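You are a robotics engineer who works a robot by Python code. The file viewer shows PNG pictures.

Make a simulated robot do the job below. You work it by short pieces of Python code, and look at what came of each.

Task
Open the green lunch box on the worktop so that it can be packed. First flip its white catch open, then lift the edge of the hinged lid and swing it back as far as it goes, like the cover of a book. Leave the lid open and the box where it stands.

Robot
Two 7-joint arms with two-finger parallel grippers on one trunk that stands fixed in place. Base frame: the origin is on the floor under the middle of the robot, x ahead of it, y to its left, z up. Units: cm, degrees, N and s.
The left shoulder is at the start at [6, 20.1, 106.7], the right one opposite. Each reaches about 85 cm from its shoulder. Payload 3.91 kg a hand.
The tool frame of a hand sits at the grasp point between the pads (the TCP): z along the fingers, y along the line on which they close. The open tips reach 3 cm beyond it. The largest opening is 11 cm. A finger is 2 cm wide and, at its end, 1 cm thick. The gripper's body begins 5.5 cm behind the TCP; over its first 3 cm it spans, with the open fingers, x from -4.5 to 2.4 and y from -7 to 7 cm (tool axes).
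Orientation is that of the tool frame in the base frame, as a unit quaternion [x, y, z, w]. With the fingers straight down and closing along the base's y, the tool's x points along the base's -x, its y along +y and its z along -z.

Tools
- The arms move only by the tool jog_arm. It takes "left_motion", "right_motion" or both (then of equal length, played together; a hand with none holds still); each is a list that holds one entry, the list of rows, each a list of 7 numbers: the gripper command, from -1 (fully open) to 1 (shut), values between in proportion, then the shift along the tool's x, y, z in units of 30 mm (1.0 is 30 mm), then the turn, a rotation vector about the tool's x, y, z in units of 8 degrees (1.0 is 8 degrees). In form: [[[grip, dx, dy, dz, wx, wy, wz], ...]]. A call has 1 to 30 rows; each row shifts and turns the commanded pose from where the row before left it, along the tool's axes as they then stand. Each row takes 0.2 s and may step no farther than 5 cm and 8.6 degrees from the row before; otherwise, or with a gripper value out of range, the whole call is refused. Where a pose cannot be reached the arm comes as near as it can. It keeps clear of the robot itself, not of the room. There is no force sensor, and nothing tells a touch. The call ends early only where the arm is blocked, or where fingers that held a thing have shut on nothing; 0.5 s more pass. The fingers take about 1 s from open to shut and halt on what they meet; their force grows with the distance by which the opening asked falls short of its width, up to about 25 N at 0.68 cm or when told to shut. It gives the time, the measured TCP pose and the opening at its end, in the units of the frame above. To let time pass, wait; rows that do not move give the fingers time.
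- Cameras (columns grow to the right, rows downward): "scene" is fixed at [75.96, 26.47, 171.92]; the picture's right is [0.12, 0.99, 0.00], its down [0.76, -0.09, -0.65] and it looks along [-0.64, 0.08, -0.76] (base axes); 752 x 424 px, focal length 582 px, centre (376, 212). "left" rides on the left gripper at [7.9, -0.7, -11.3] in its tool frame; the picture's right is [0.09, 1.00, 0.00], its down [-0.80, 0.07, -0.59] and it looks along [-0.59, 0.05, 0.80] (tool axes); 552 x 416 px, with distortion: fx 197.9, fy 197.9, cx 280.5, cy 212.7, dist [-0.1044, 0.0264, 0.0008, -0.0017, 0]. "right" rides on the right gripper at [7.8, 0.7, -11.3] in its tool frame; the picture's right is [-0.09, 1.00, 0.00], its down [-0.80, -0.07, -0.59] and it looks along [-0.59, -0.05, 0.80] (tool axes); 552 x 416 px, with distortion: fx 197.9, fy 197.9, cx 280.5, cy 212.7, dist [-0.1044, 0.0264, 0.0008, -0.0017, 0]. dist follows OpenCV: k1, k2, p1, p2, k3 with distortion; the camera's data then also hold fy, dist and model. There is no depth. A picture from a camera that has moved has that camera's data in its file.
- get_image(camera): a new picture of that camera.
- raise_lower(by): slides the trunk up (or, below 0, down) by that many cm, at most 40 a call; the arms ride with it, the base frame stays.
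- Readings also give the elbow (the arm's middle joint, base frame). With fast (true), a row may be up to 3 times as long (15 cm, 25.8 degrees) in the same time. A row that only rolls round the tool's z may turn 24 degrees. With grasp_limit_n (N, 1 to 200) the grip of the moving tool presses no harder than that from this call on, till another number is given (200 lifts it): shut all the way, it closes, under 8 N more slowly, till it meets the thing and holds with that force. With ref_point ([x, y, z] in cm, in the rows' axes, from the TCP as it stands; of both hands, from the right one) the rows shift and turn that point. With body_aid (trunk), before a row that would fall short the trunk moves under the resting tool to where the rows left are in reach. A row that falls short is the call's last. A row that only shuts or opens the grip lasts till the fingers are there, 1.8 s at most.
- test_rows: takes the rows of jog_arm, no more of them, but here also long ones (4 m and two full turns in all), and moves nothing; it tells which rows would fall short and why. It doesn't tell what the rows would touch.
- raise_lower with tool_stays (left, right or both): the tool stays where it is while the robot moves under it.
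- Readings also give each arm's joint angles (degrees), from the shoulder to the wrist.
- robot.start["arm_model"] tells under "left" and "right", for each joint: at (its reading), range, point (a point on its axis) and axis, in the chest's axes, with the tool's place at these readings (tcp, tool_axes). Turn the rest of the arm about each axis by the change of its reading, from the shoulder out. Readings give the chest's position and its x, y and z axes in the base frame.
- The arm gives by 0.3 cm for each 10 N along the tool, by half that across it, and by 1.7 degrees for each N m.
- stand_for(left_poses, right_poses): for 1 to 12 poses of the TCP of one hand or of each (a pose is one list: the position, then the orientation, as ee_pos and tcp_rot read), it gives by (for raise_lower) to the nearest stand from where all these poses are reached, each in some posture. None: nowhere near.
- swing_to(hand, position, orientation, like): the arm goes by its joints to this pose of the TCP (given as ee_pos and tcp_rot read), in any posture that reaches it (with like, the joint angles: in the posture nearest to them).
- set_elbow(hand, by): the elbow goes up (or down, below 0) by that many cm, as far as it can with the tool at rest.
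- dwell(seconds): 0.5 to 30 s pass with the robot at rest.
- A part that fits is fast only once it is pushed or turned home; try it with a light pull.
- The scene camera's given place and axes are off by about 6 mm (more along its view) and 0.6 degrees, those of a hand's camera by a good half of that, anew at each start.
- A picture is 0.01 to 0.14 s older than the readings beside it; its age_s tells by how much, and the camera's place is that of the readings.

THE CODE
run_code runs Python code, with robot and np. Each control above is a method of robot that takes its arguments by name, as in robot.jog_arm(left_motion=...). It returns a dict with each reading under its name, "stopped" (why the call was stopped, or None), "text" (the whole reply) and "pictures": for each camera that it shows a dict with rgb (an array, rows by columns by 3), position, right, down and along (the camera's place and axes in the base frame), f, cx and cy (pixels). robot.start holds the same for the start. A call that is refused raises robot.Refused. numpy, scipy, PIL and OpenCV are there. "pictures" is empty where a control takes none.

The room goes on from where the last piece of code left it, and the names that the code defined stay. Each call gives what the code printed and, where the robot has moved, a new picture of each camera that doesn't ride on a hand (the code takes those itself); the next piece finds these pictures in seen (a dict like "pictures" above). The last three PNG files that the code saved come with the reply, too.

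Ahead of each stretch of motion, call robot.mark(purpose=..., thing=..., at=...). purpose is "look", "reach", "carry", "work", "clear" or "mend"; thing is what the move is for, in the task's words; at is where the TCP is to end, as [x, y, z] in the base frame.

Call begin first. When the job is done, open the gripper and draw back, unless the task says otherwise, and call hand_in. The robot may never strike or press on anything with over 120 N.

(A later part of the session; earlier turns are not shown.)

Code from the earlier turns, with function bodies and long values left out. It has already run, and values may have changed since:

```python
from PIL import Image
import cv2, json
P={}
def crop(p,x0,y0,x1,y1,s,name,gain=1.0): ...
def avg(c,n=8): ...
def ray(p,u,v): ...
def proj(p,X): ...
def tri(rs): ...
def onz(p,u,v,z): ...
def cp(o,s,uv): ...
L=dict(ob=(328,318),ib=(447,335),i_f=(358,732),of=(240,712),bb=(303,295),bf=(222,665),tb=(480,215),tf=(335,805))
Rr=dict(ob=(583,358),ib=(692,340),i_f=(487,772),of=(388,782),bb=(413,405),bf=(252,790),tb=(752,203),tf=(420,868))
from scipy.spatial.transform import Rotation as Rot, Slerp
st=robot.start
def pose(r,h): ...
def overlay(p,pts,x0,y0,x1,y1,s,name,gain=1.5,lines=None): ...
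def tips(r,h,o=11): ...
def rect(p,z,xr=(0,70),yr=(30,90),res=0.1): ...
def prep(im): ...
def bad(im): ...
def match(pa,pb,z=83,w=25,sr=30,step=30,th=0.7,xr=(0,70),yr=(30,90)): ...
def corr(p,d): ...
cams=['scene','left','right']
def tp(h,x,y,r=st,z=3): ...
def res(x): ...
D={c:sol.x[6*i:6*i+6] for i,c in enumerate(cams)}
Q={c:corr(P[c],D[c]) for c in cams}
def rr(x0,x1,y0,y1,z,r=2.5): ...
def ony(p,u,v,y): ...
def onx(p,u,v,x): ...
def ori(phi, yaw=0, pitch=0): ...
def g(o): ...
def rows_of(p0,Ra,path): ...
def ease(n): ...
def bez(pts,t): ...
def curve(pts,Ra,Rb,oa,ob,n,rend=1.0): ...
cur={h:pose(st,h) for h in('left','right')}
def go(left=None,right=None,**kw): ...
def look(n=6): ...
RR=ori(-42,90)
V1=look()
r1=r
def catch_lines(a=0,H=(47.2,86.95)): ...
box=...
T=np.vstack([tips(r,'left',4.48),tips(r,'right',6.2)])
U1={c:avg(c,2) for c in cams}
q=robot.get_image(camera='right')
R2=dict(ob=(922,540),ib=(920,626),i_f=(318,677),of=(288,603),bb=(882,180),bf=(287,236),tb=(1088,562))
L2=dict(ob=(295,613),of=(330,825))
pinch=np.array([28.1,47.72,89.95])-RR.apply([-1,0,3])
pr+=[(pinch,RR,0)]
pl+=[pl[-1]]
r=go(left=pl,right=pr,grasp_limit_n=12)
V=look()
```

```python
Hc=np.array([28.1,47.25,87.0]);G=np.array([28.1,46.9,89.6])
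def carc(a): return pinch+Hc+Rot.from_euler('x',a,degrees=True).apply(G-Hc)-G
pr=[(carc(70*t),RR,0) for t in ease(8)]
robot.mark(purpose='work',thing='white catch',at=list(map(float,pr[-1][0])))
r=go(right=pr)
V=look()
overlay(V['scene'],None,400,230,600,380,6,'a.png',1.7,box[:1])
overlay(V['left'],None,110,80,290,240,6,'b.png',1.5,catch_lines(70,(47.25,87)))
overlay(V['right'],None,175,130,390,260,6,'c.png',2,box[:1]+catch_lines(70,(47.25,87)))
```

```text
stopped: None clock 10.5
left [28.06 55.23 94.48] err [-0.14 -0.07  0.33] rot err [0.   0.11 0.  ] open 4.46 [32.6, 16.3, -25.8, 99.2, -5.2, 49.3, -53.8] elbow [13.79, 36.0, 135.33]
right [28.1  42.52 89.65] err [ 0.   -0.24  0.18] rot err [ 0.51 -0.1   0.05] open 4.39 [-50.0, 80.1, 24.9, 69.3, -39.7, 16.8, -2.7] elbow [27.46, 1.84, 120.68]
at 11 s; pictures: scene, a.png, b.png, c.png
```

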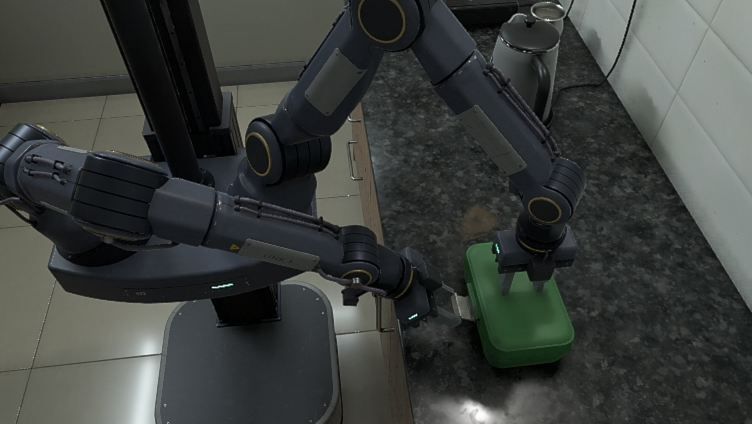

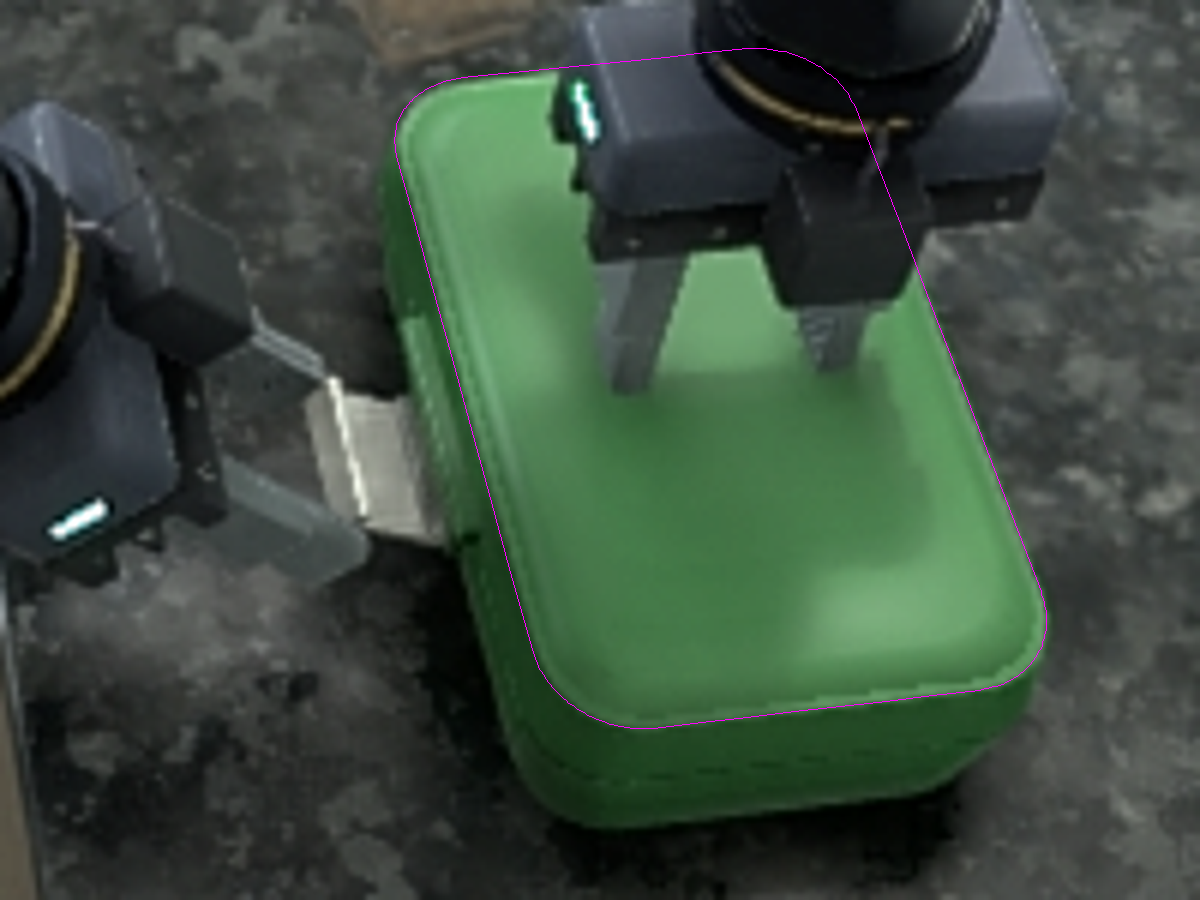

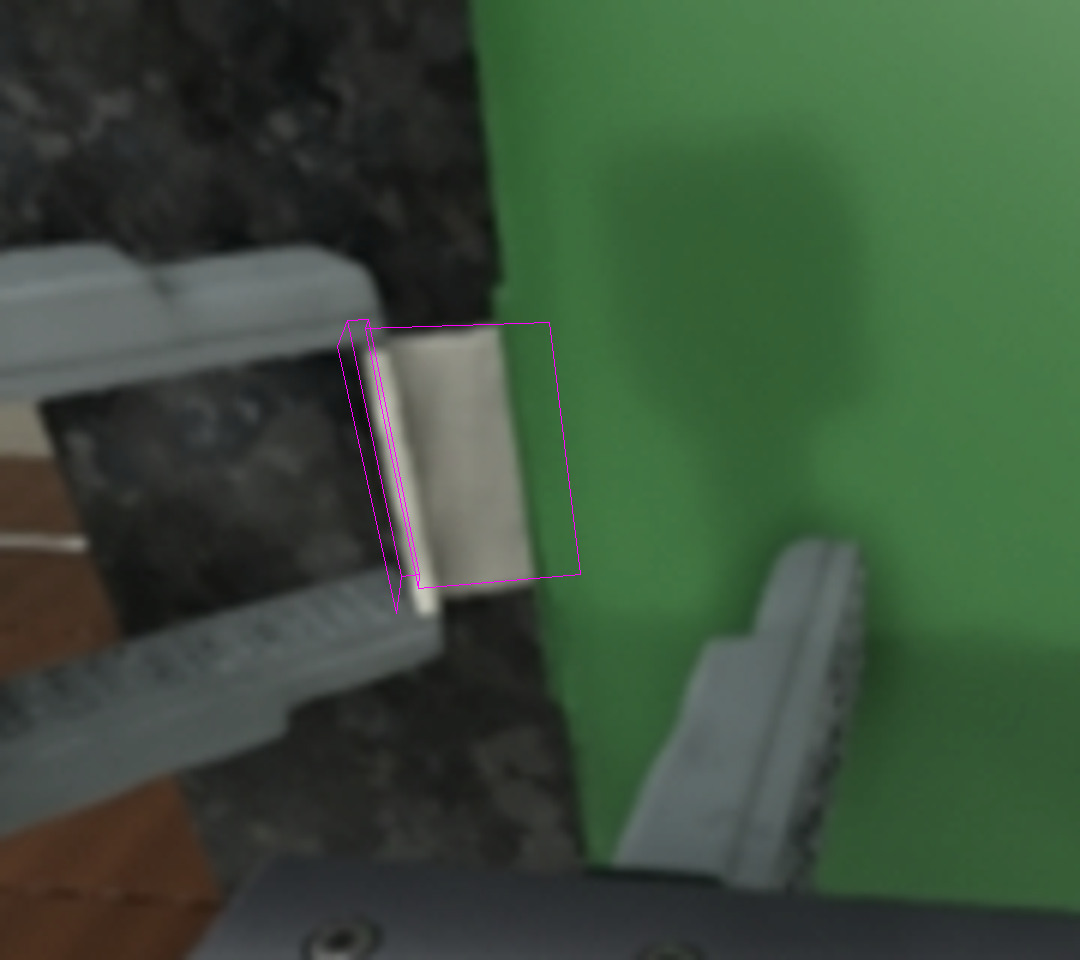

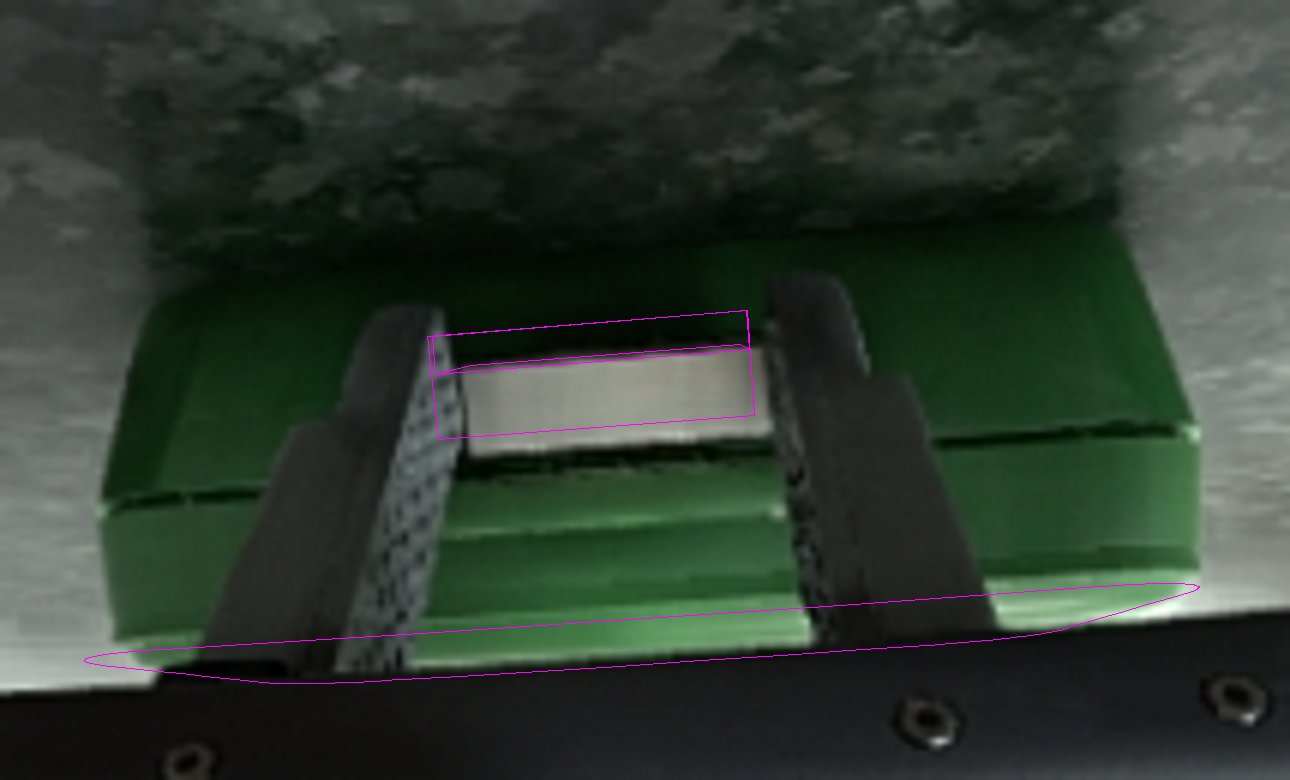

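```python
I_=tri([ray(V['right'],*cp((175,130),6,(468,457))),ray(V['scene'],*cp((400,230),6,(360,516))),ray(V['left'],*cp((110,80),6,(415,616)))]);print(I_)
I2=tri([ray(V['right'],*cp((175,130),6,(772,434))),ray(V['scene'],*cp((400,230),6,(325,380))),ray(V['left'],*cp((110,80),6,(364,349)))]);print(I2)
O2=tri([ray(V['right'],*cp((175,130),6,(766,346))),ray(V['scene'],*cp((400,230),6,(303,405)))]);print(O2)
for a in (55,60,65,70):
    Rm=Rot.from_euler('x',a,degrees=True).as_matrix()[1:,1:]
    m0=np.array([47.2,89.88]);m1=(I2[0][1:]+O2[0][1:])/2
    print(a,np.linalg.solve(np.eye(2)-Rm,m1-Rm@m0))
```

```text
(array([30.23, 45.18, 88.76]), [0.19, 0.14, 0.08])
(array([25.86, 45.17, 88.71]), [0.2, 0.15, 0.07])
(array([25.84, 44.63, 87.56]), [0.19, 0.19])
55 [47.72605691 86.79837055]
60 [47.56121433 87.01564157]
65 [47.41955067 87.20236159]
70 [47.29605914 87.36512979]
at 11 s; pictures: none, as the robot has not moved
```

```python
Hc=np.array([28.1,47.6,86.95]);p0=cur['right'][0].copy();G=np.array([28.1,44.7,87.6])
pr=[(p0+Hc+Rot.from_euler('x',31*t,degrees=True).apply(G-Hc)-G,RR,0) for t in ease(4)]
robot.mark(purpose='work',thing='white catch',at=list(map(float,pr[-1][0])))
pr+=[(pr[-1][0],RR,6.2)]
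r=go(right=pr)
V=look()
overlay(V['scene'],None,400,230,600,380,6,'a.png',1.7,box[:1])
overlay(V['left'],None,110,80,290,240,6,'b.png',1.5,catch_lines(90,(47.6,86.95)))
overlay(V['right'],None,175,130,390,260,6,'c.png',2,box[:1]+catch_lines(90,(47.6,86.95)))
```

```text
stopped: None clock 12.1
left [28.06 55.26 94.48] err [-0.14 -0.04  0.33] rot err [0.11 0.11 0.  ] open 4.45 [32.5, 16.2, -25.9, 99.3, -5.3, 49.2, -53.7] elbow [13.79, 36.46, 135.42]
right [28.13 42.72 88.08] err [ 0.03 -0.12  0.2 ] rot err [ 0.13  0.03 -0.08] open 6.21 [-50.1, 82.0, 24.1, 68.6, -39.9, 15.5, -2.8] elbow [27.34, 2.32, 119.92]
at 12 s; pictures: scene, a.png, b.png, c.png
```

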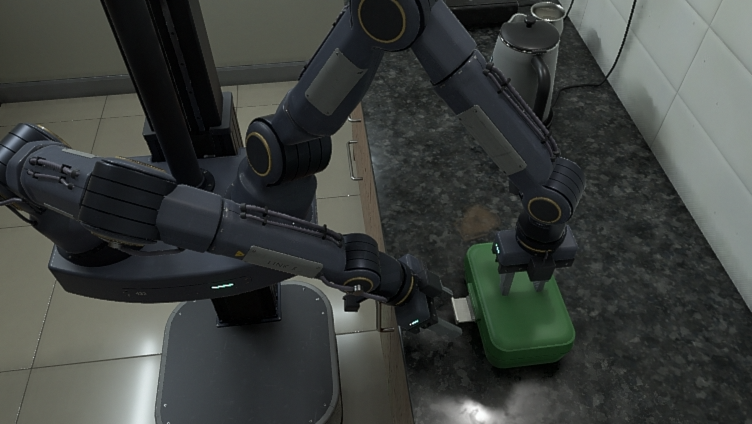

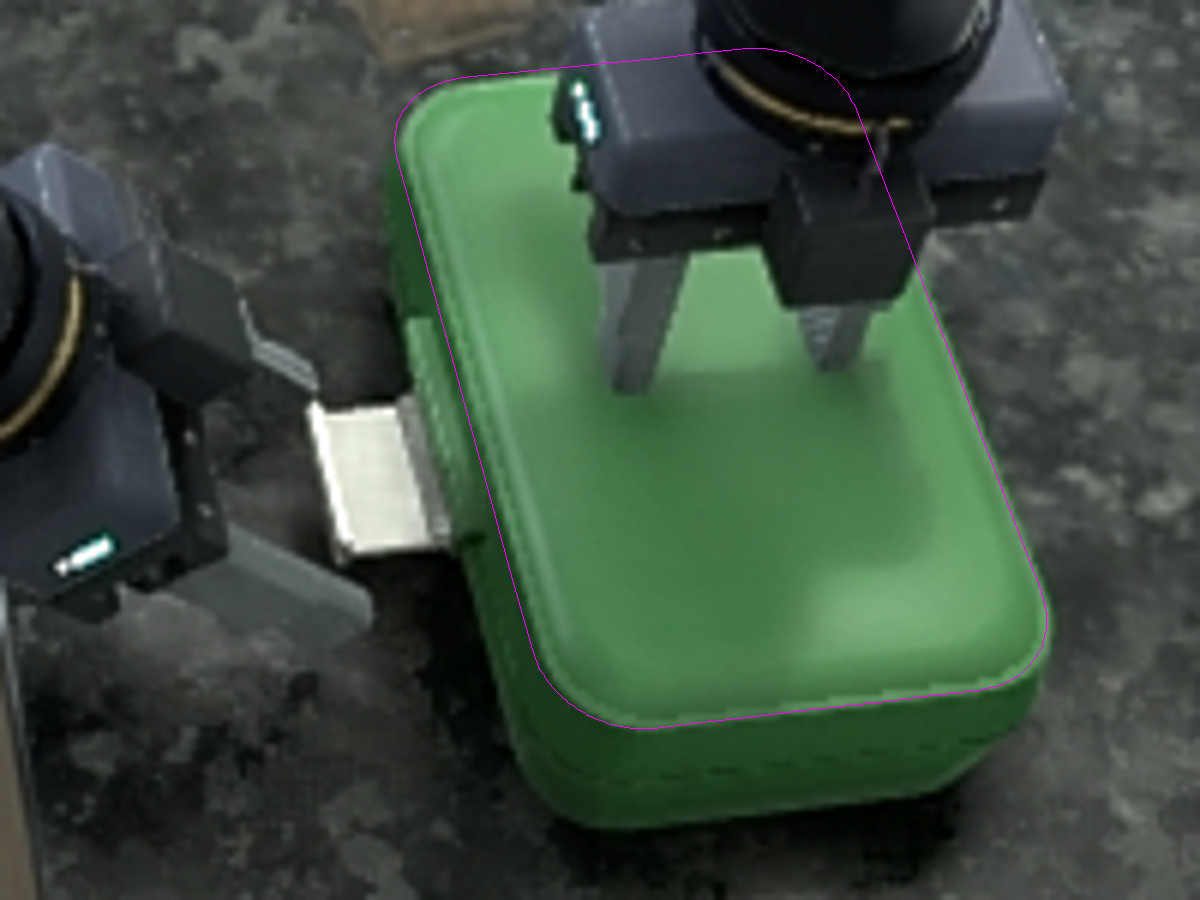

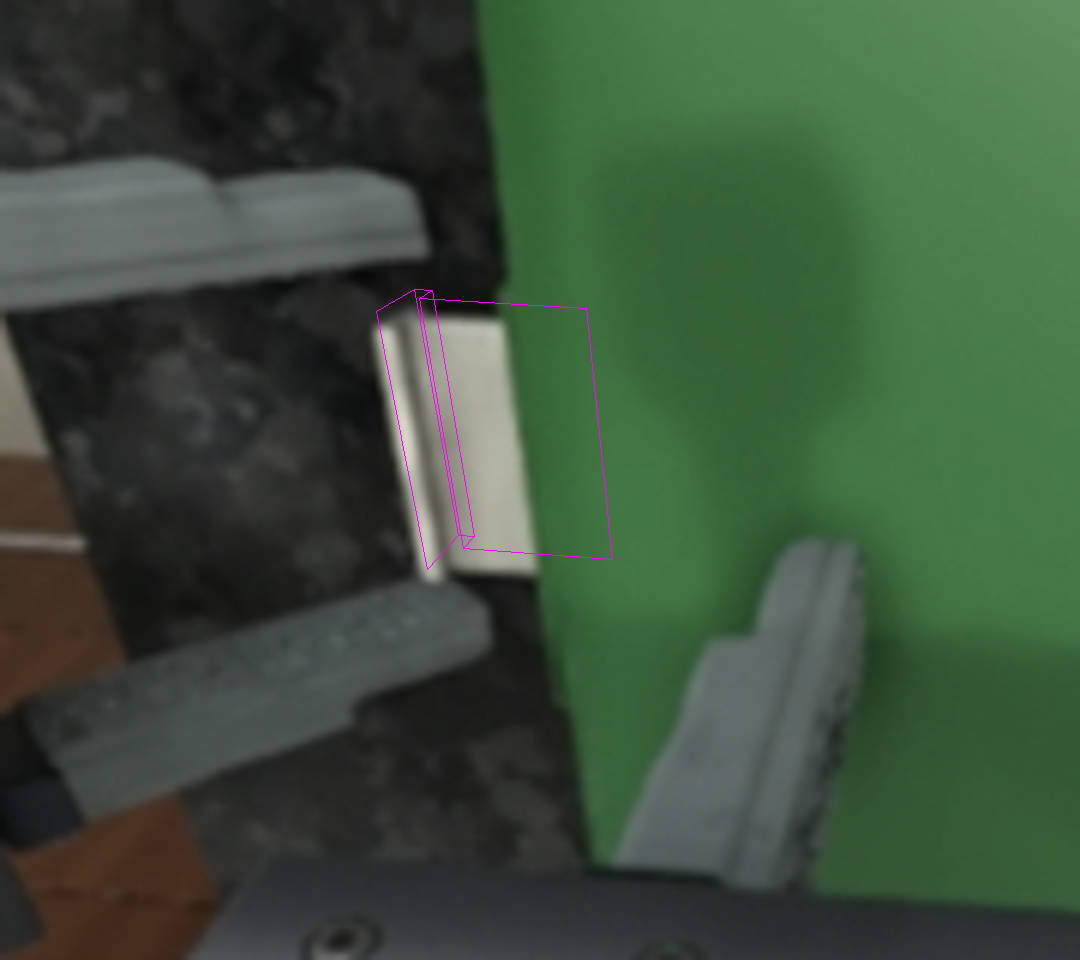

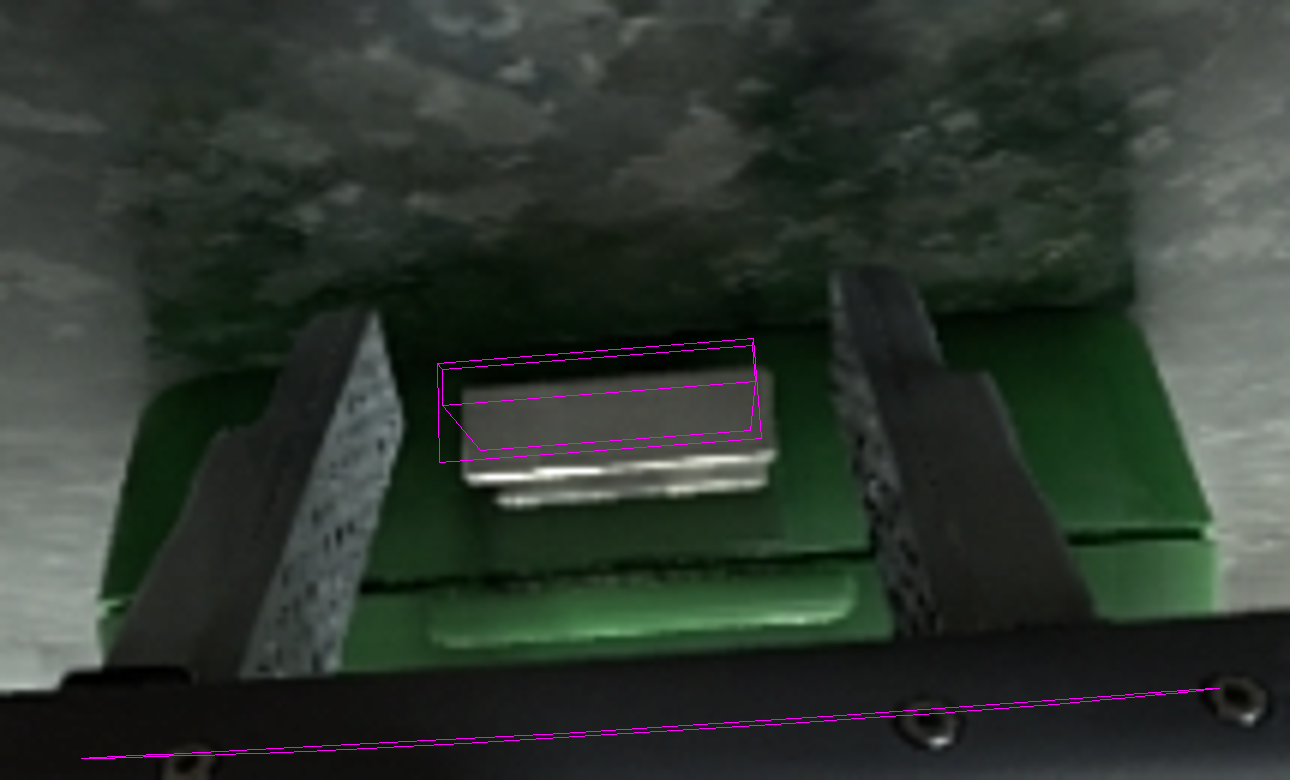

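```python
V3=V
crop(V['right'],235,180,330,250,13,'a.png',3)
crop(V['scene'],445,275,500,335,16,'b.png',2.5)
c=lambda uv:cp((175,130),6,uv)
for n,uv,y in[('hook top',(620,465),44.7),('knuckle top',(620,498),47.6),('bracket top',(620,553),47.7),('seam',(1130,538),48.25),('seam',(620,570),48.25),('tab bottom',(620,585),47.6),('tab top',(620,634),47.8)]: print(n,ony(V['right'],*c(uv),y).round(2))
print(V['right']['position'])
```

```text
hook top [27.88 44.7  87.47]
knuckle top [28.1  47.6  87.34]
bracket top [28.16 47.7  88.22]
seam [19.81 48.25 88.48]
seam [28.22 48.25 88.42]
tab bottom [28.18 47.6  88.75]
tab top [28.24 47.8  89.51]
[26.83333632 28.88180435 91.17128974]
at 12 s; pictures: a.png, b.png
```

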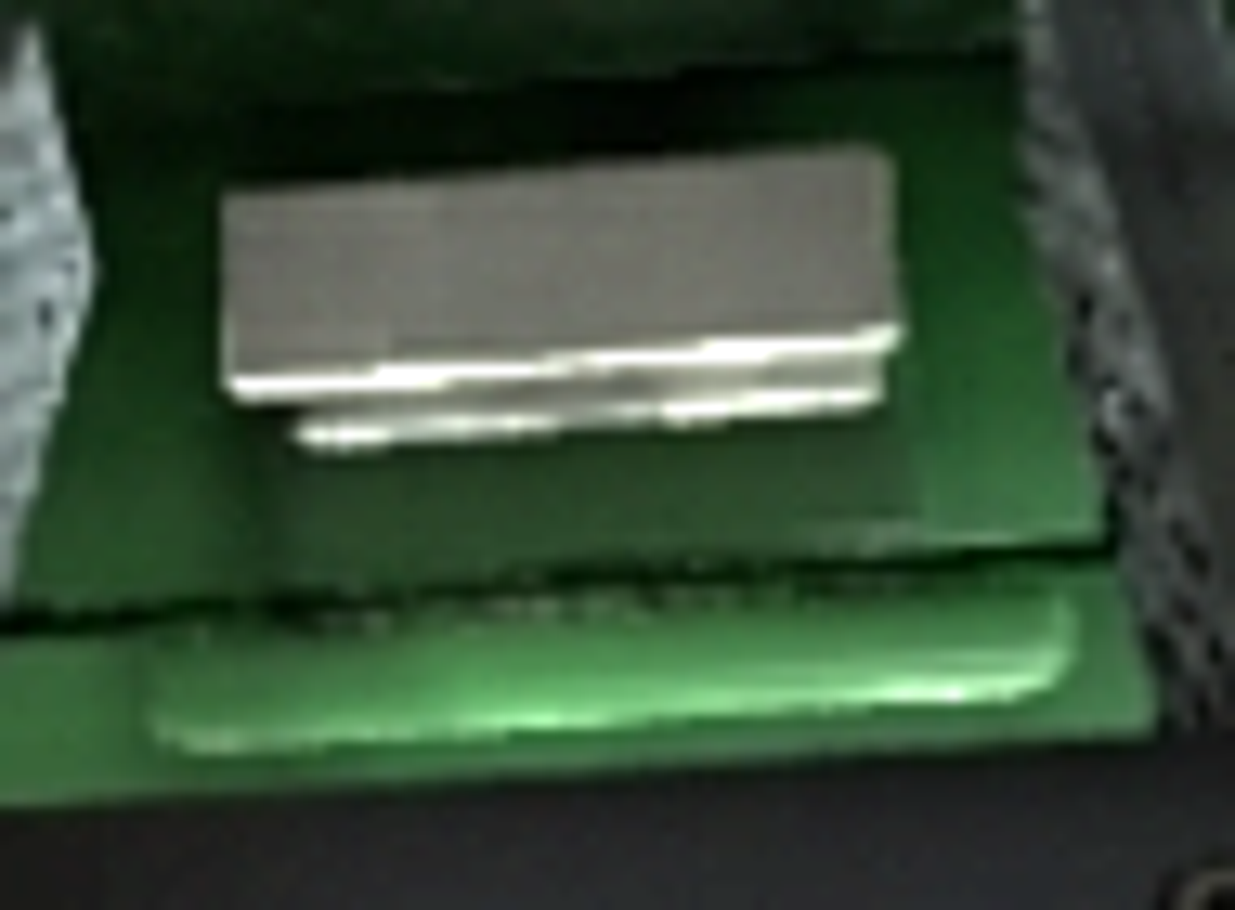

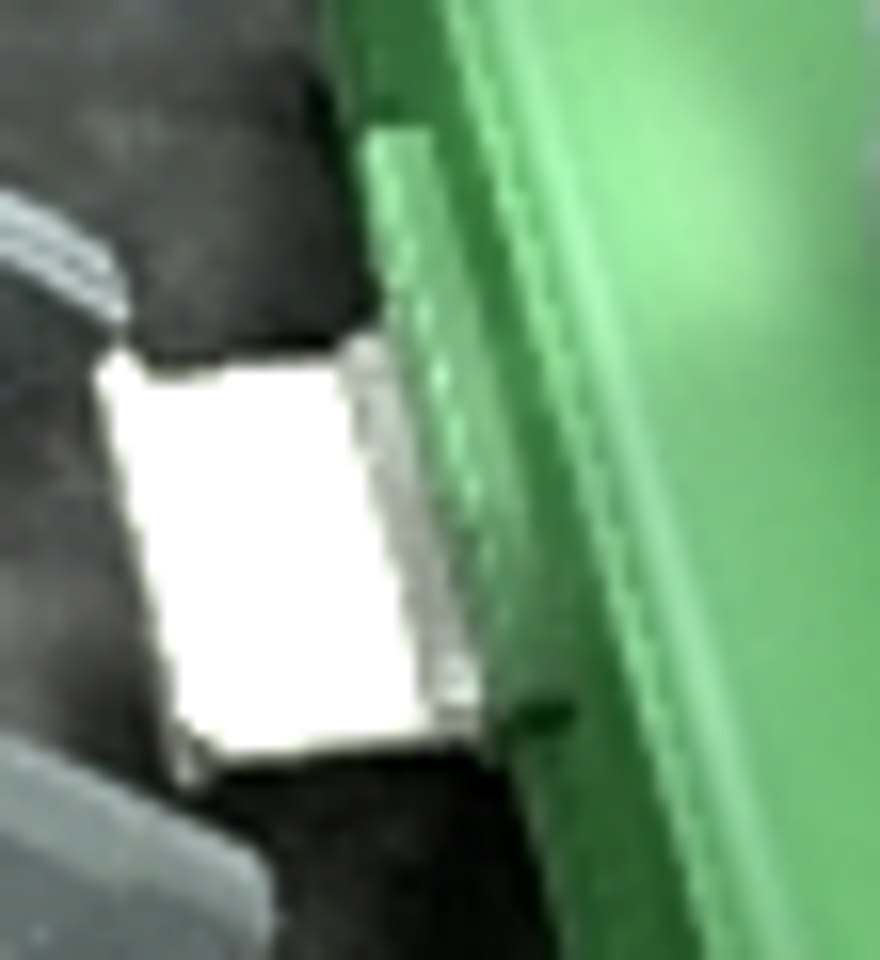

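```python
XL=28.2
def fromK(K,phi,o):
    R=ori(phi);return (np.array([XL,*K])-R.apply([0,-o/2,3]),R,o)
def hand2d(p,R,o):
    polys=[]
    for s in(-1,1):
        polys.append([(s*o/2,3),(s*(o/2+1),3),(s*(o/2+1),1),(s*(o/2+1.5),1),(s*(o/2+1.6),-5.5),(s*o/2,-5.5)])
    polys.append([(-6,-5.5),(6,-5.5),(6,-12),(-6,-12)])
    return [np.array([(p+R.apply([0,y,z]))[1:] for y,z in pl_]) for pl_ in polys]
HL=np.array([61.7,88.35])
def l2w(u,w,th):
    t=np.radians(th);return HL+u*np.array([-np.cos(t),np.sin(t)])+w*np.array([np.sin(t),np.cos(t)])
def lid2d(th): return np.array([l2w(u,w,th) for u,w in[(.2,0),(.2,2.5),(2,3.1),(11.7,3.1),(13.5,2.5),(13.5,1.05),(14.35,1.05),(14.35,.3),(13.5,.3),(13.5,0),(13.2,0),(13.2,2.3),(11.7,2.7),(2,2.7),(.5,2.3),(.5,0)]])
fixed=[np.array([(48.2,88.3),(48.85,84.05),(60.9,84.05),(61.5,88.3),(61.2,88.3),(60.6,84.4),(49.1,84.4),(48.5,88.3)]),np.array([(48,88.3),(48,86.4),(45,86.4),(45,85.9),(44.7,85.9),(44.7,87.35),(45,87.35),(45,86.7),(47.25,86.7),(47.3,87.25),(48,87.25)]),np.array([(36,84.05),(95,84.05)])]
def draw(frames,name,s=22):
    im=np.full((32*s,55*s,3),255,np.uint8)
    f=lambda a:np.c_[(a[:,0]-33)*s,(114-a[:,1])*s].round().astype(np.int32)
    for a in fixed: cv2.polylines(im,[f(a)],True,(0,0,0),1,cv2.LINE_AA)
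    cols=[(255,0,0),(0,0,255),(0,150,0),(200,120,0),(150,0,150)]
    for i,(ps,th) in enumerate(frames):
        for a in hand2d(*ps)[:2]+[lid2d(th)]: cv2.polylines(im,[f(a)],True,cols[i%5],1,cv2.LINE_AA)
    Image.fromarray(im).save(name)
PH0=-62;Kin=np.array([47.9,88.25]);Kpre=np.array([46.7,88.7])
pl=[fromK(bez([(53.05,91.15),(53,97),(42.5,92),Kpre],t),PH0*np.clip((t-0.03)/0.97,0,1),4.5) for t in ease(15)]
pr=curve([cur['right'][0],cur['right'][0]+[0,-9,10],[35,8,106]],RR,RR,6.2,11,12);pr+=[pr[-1]]*3
draw([(p,0) for p in pl[3::2]]+[(fromK(Kin,PH0,4.5),0)],'a.png')
print(robot.test_rows(left_motion=[rows_of(*cur['left'],pl)],right_motion=[rows_of(*cur['right'],pr)])['text'])
```

```text
every row is in reach
at 12 s; pictures: scene, a.png
```

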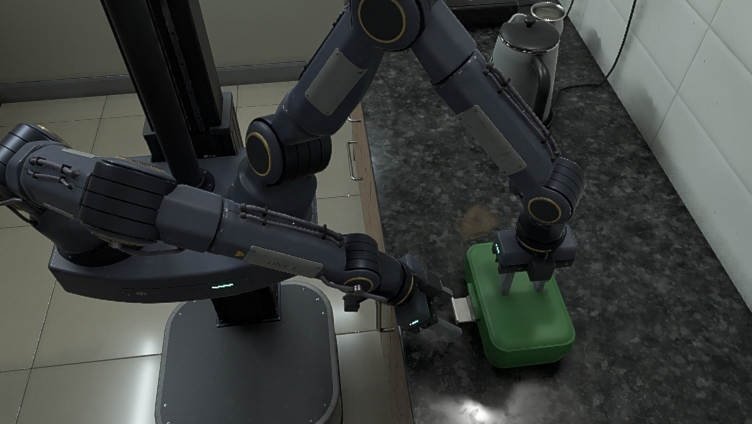

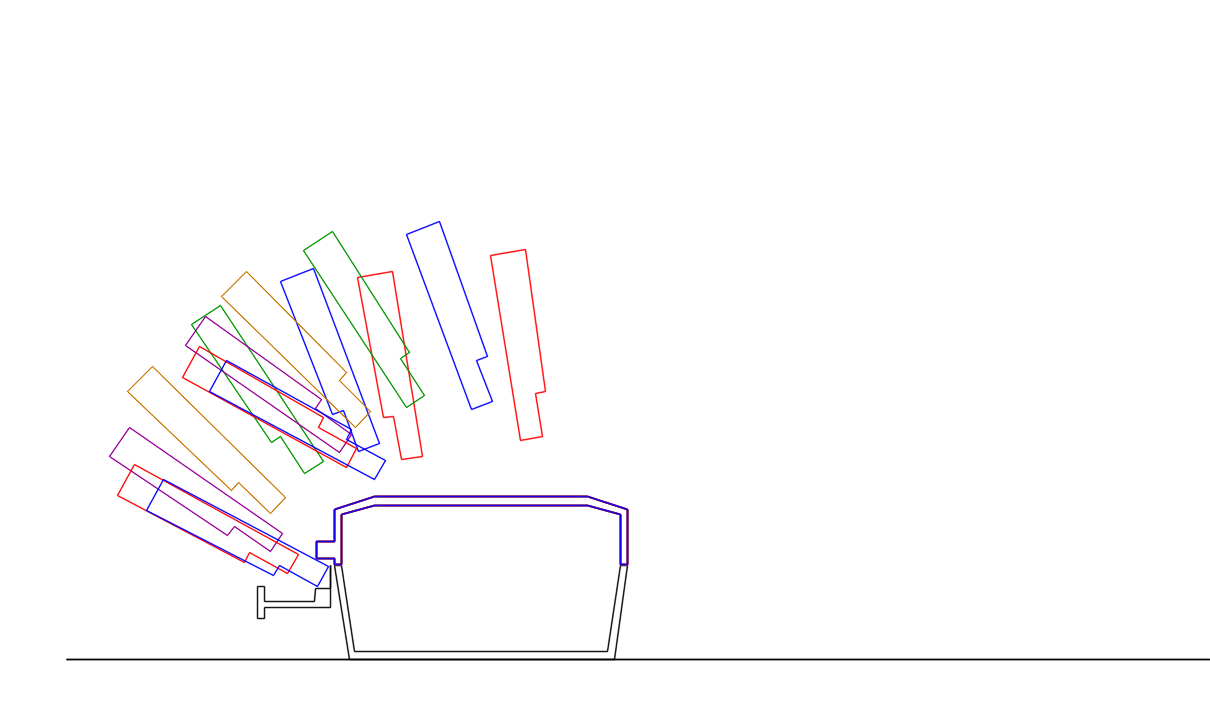

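```python
robot.mark(purpose='reach',thing='edge of the hinged lid',at=list(map(float,fromK(Kin,PH0,4.5)[0])))
r=go(left=pl,right=pr)
V=look()
box=[rr(18.05,38.35,48.25,61.5,90.85),rr(18.05,38.35,48.2,61.5,88.35),np.array([[24.75,48.2,89.1],[24.75,47.35,89.1],[31.5,47.35,89.1],[31.5,48.2,89.1]])]
T=tips(r,'left',4.5)
overlay(V['scene'],T,400,230,600,380,6,'a.png',1.7,box)
overlay(V['left'],T,190,90,370,240,7,'b.png',1.5,box)
crop(V['right'],130,100,430,280,4,'c.png',2)
```

```text
Traceback (most recent call last):
  File "code19", line 3, in <module>
    r=go(left=pl,right=pr)
  File "code10", line 6, in go
    r=robot.jog_arm(**a,**kw)
Refused: row 7 steps farther than a row can; nothing moved
at 12 s; pictures: scene
```

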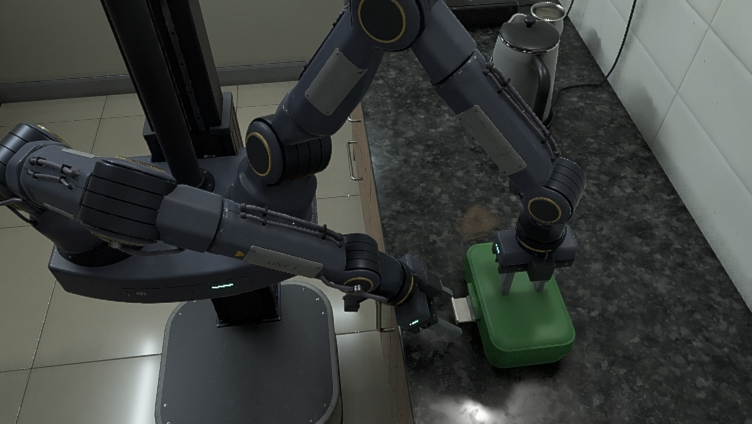

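```python
pl=[fromK(bez([(53.05,91.15),(53,97),(42.5,92),Kpre],t),PH0*np.clip((t-0.03)/0.97,0,1),4.5) for t in ease(17)]
pr=curve([cur['right'][0],cur['right'][0]+[0,-13,11],[35,8,106]],RR,RR,6.2,11,14);pr+=[pr[-1]]*3
r=go(left=pl,right=pr)
V=look()
box=[rr(18.05,38.35,48.25,61.5,90.85),rr(18.05,38.35,48.2,61.5,88.35),np.array([[24.75,48.2,89.1],[24.75,47.35,89.1],[31.5,47.35,89.1],[31.5,48.2,89.1]])]
T=tips(r,'left',4.5)
overlay(V['scene'],T,400,230,600,380,6,'a.png',1.7,box)
overlay(V['left'],T,190,90,370,240,7,'b.png',1.5,box)
crop(V['right'],130,100,430,280,4,'c.png',2)
```

```text
stopped: None clock 16.3
left [28.07 44.98 92.18] err [-0.13 -0.13  0.08] rot err [ 0.1  -0.26 -0.02] open 4.49 [-1.7, 35.0, -24.3, 138.1, -106.3, 66.3, 85.3] elbow [25.54, 28.91, 132.69]
right [ 34.82   7.76 106.07] err [-0.18 -0.24  0.07] rot err [ 0.17 -0.02 -0.18] open 10.99 [15.3, 36.5, 62.7, 114.7, -26.7, 34.2, -31.5] elbow [25.18, -34.24, 130.4]
at 16 s; pictures: scene, a.png, b.png, c.png
```

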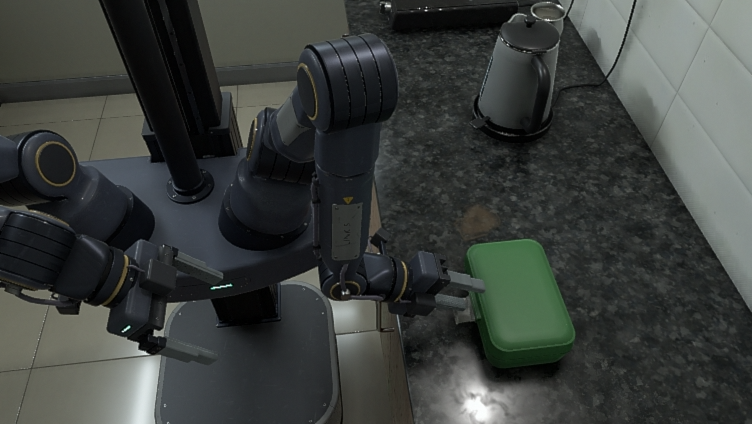

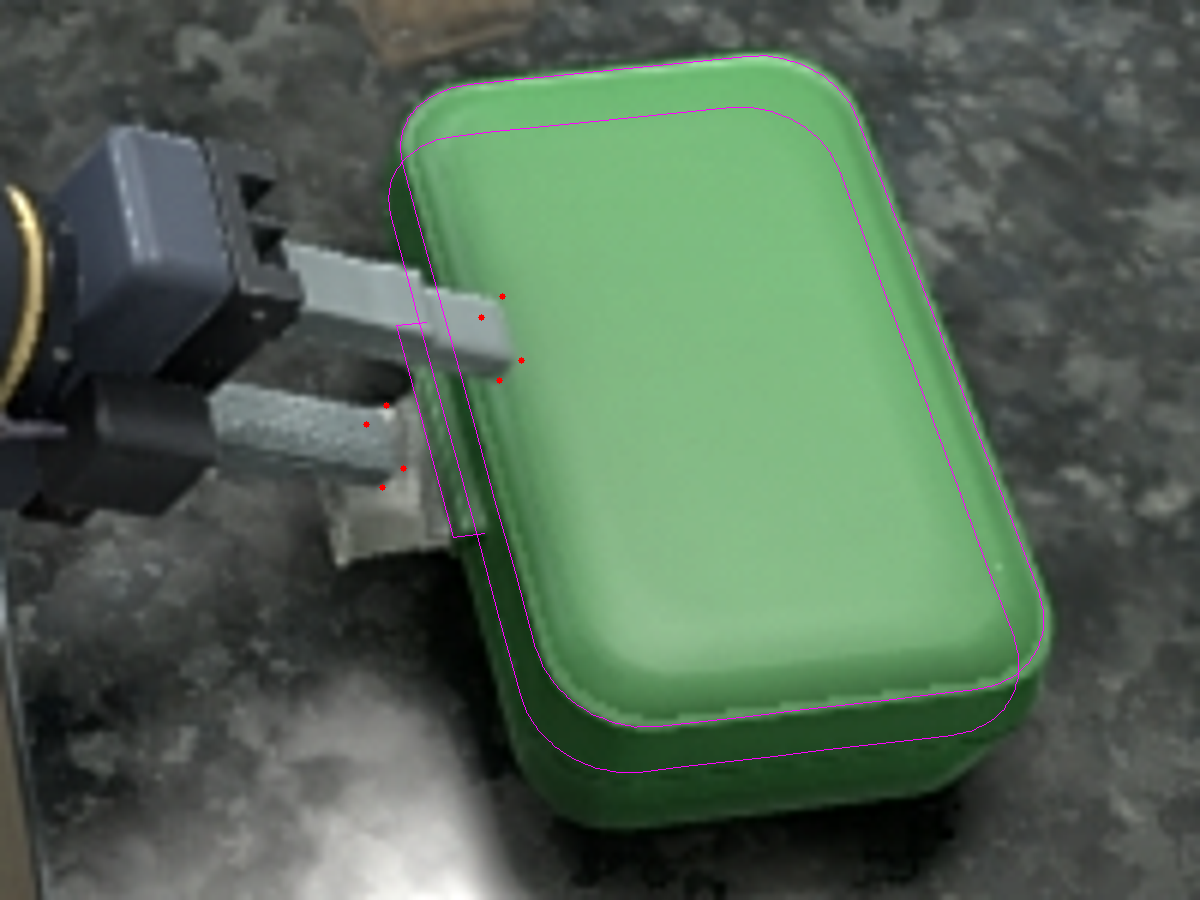

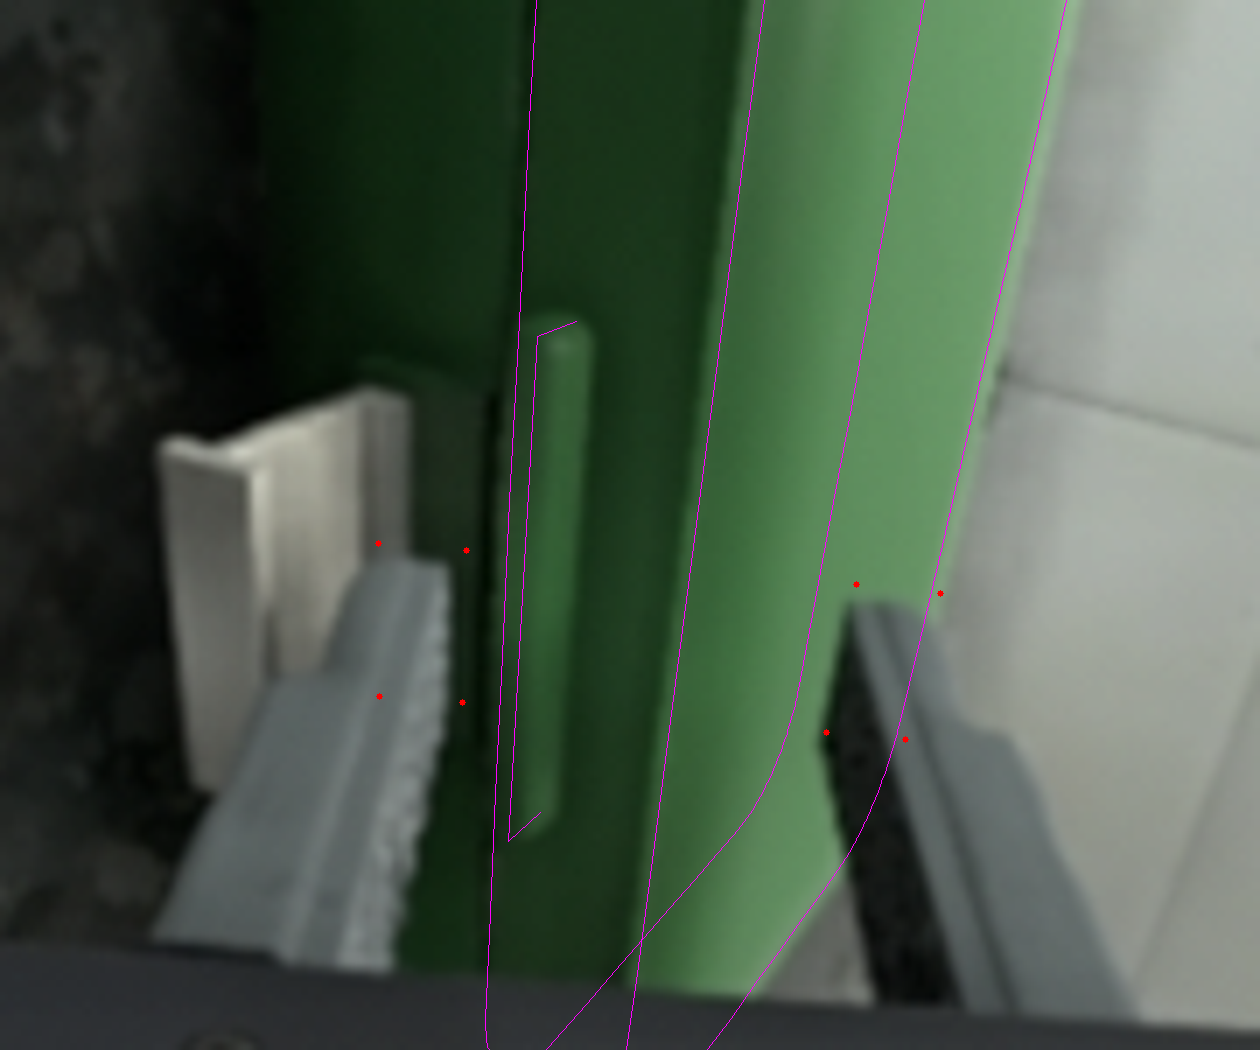

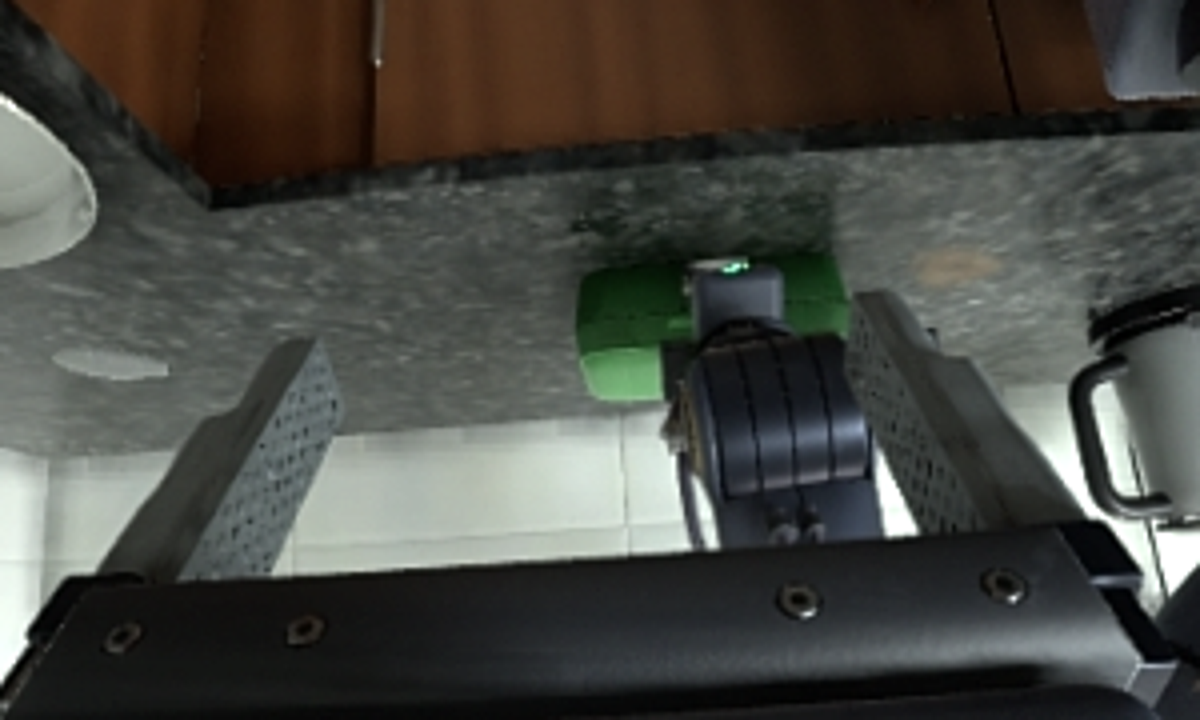

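```python
HL=np.array([61.8,88.35])
def fork(th,phi,d,o=4.5):
    K=l2w(13.45,-0.1,th)+d*ori(phi).apply([0,0,1])[1:]
    return fromK(K,phi,o)
pl=[fromK(k,PH0,4.5) for k in[(47.2,88.5),(47.75,88.3),(48.03,88.3)]]
for th in(1.2,3.5,7,11.5,16.5,21,24,25):
    pl.append(fork(th,PH0+0.75*th,np.interp(th,[0,6,25],[-0.3,-0.2,1.0])))
robot.mark(purpose='work',thing='hinged lid',at=list(map(float,pl[-1][0])))
r=go(left=pl)
V=look()
def lid3d(th):
    out=[]
    for l in box:
        u=61.7-l[:,1];w=l[:,2]-88.35
        out.append(np.c_[l[:,0],np.array([l2w(a,b,th) for a,b in zip(u,w)])])
    return out
body=[box[1]+[0,0.1,0]]
overlay(V['scene'],None,400,200,620,380,6,'a.png',1.7,body+lid3d(25)[:1])
crop(V['left'],70,0,420,240,4,'b.png',1.5)
```

```text
stopped: None clock 18.8
left [28.16 49.87 96.97] err [-0.04  0.03  0.03] rot err [-0.07  0.15 -0.06] open 4.49 [3.3, 8.6, -28.9, 130.1, -90.8, 46.4, 41.3] elbow [11.29, 32.05, 138.2]
right [ 34.83   7.78 106.06] err [-0.17 -0.22  0.06] rot err [ 0.17 -0.02 -0.18] open 10.99 [15.3, 36.6, 62.7, 114.6, -26.7, 34.3, -31.6] elbow [25.37, -34.51, 129.98]
at 19 s; pictures: scene, a.png, b.png
```

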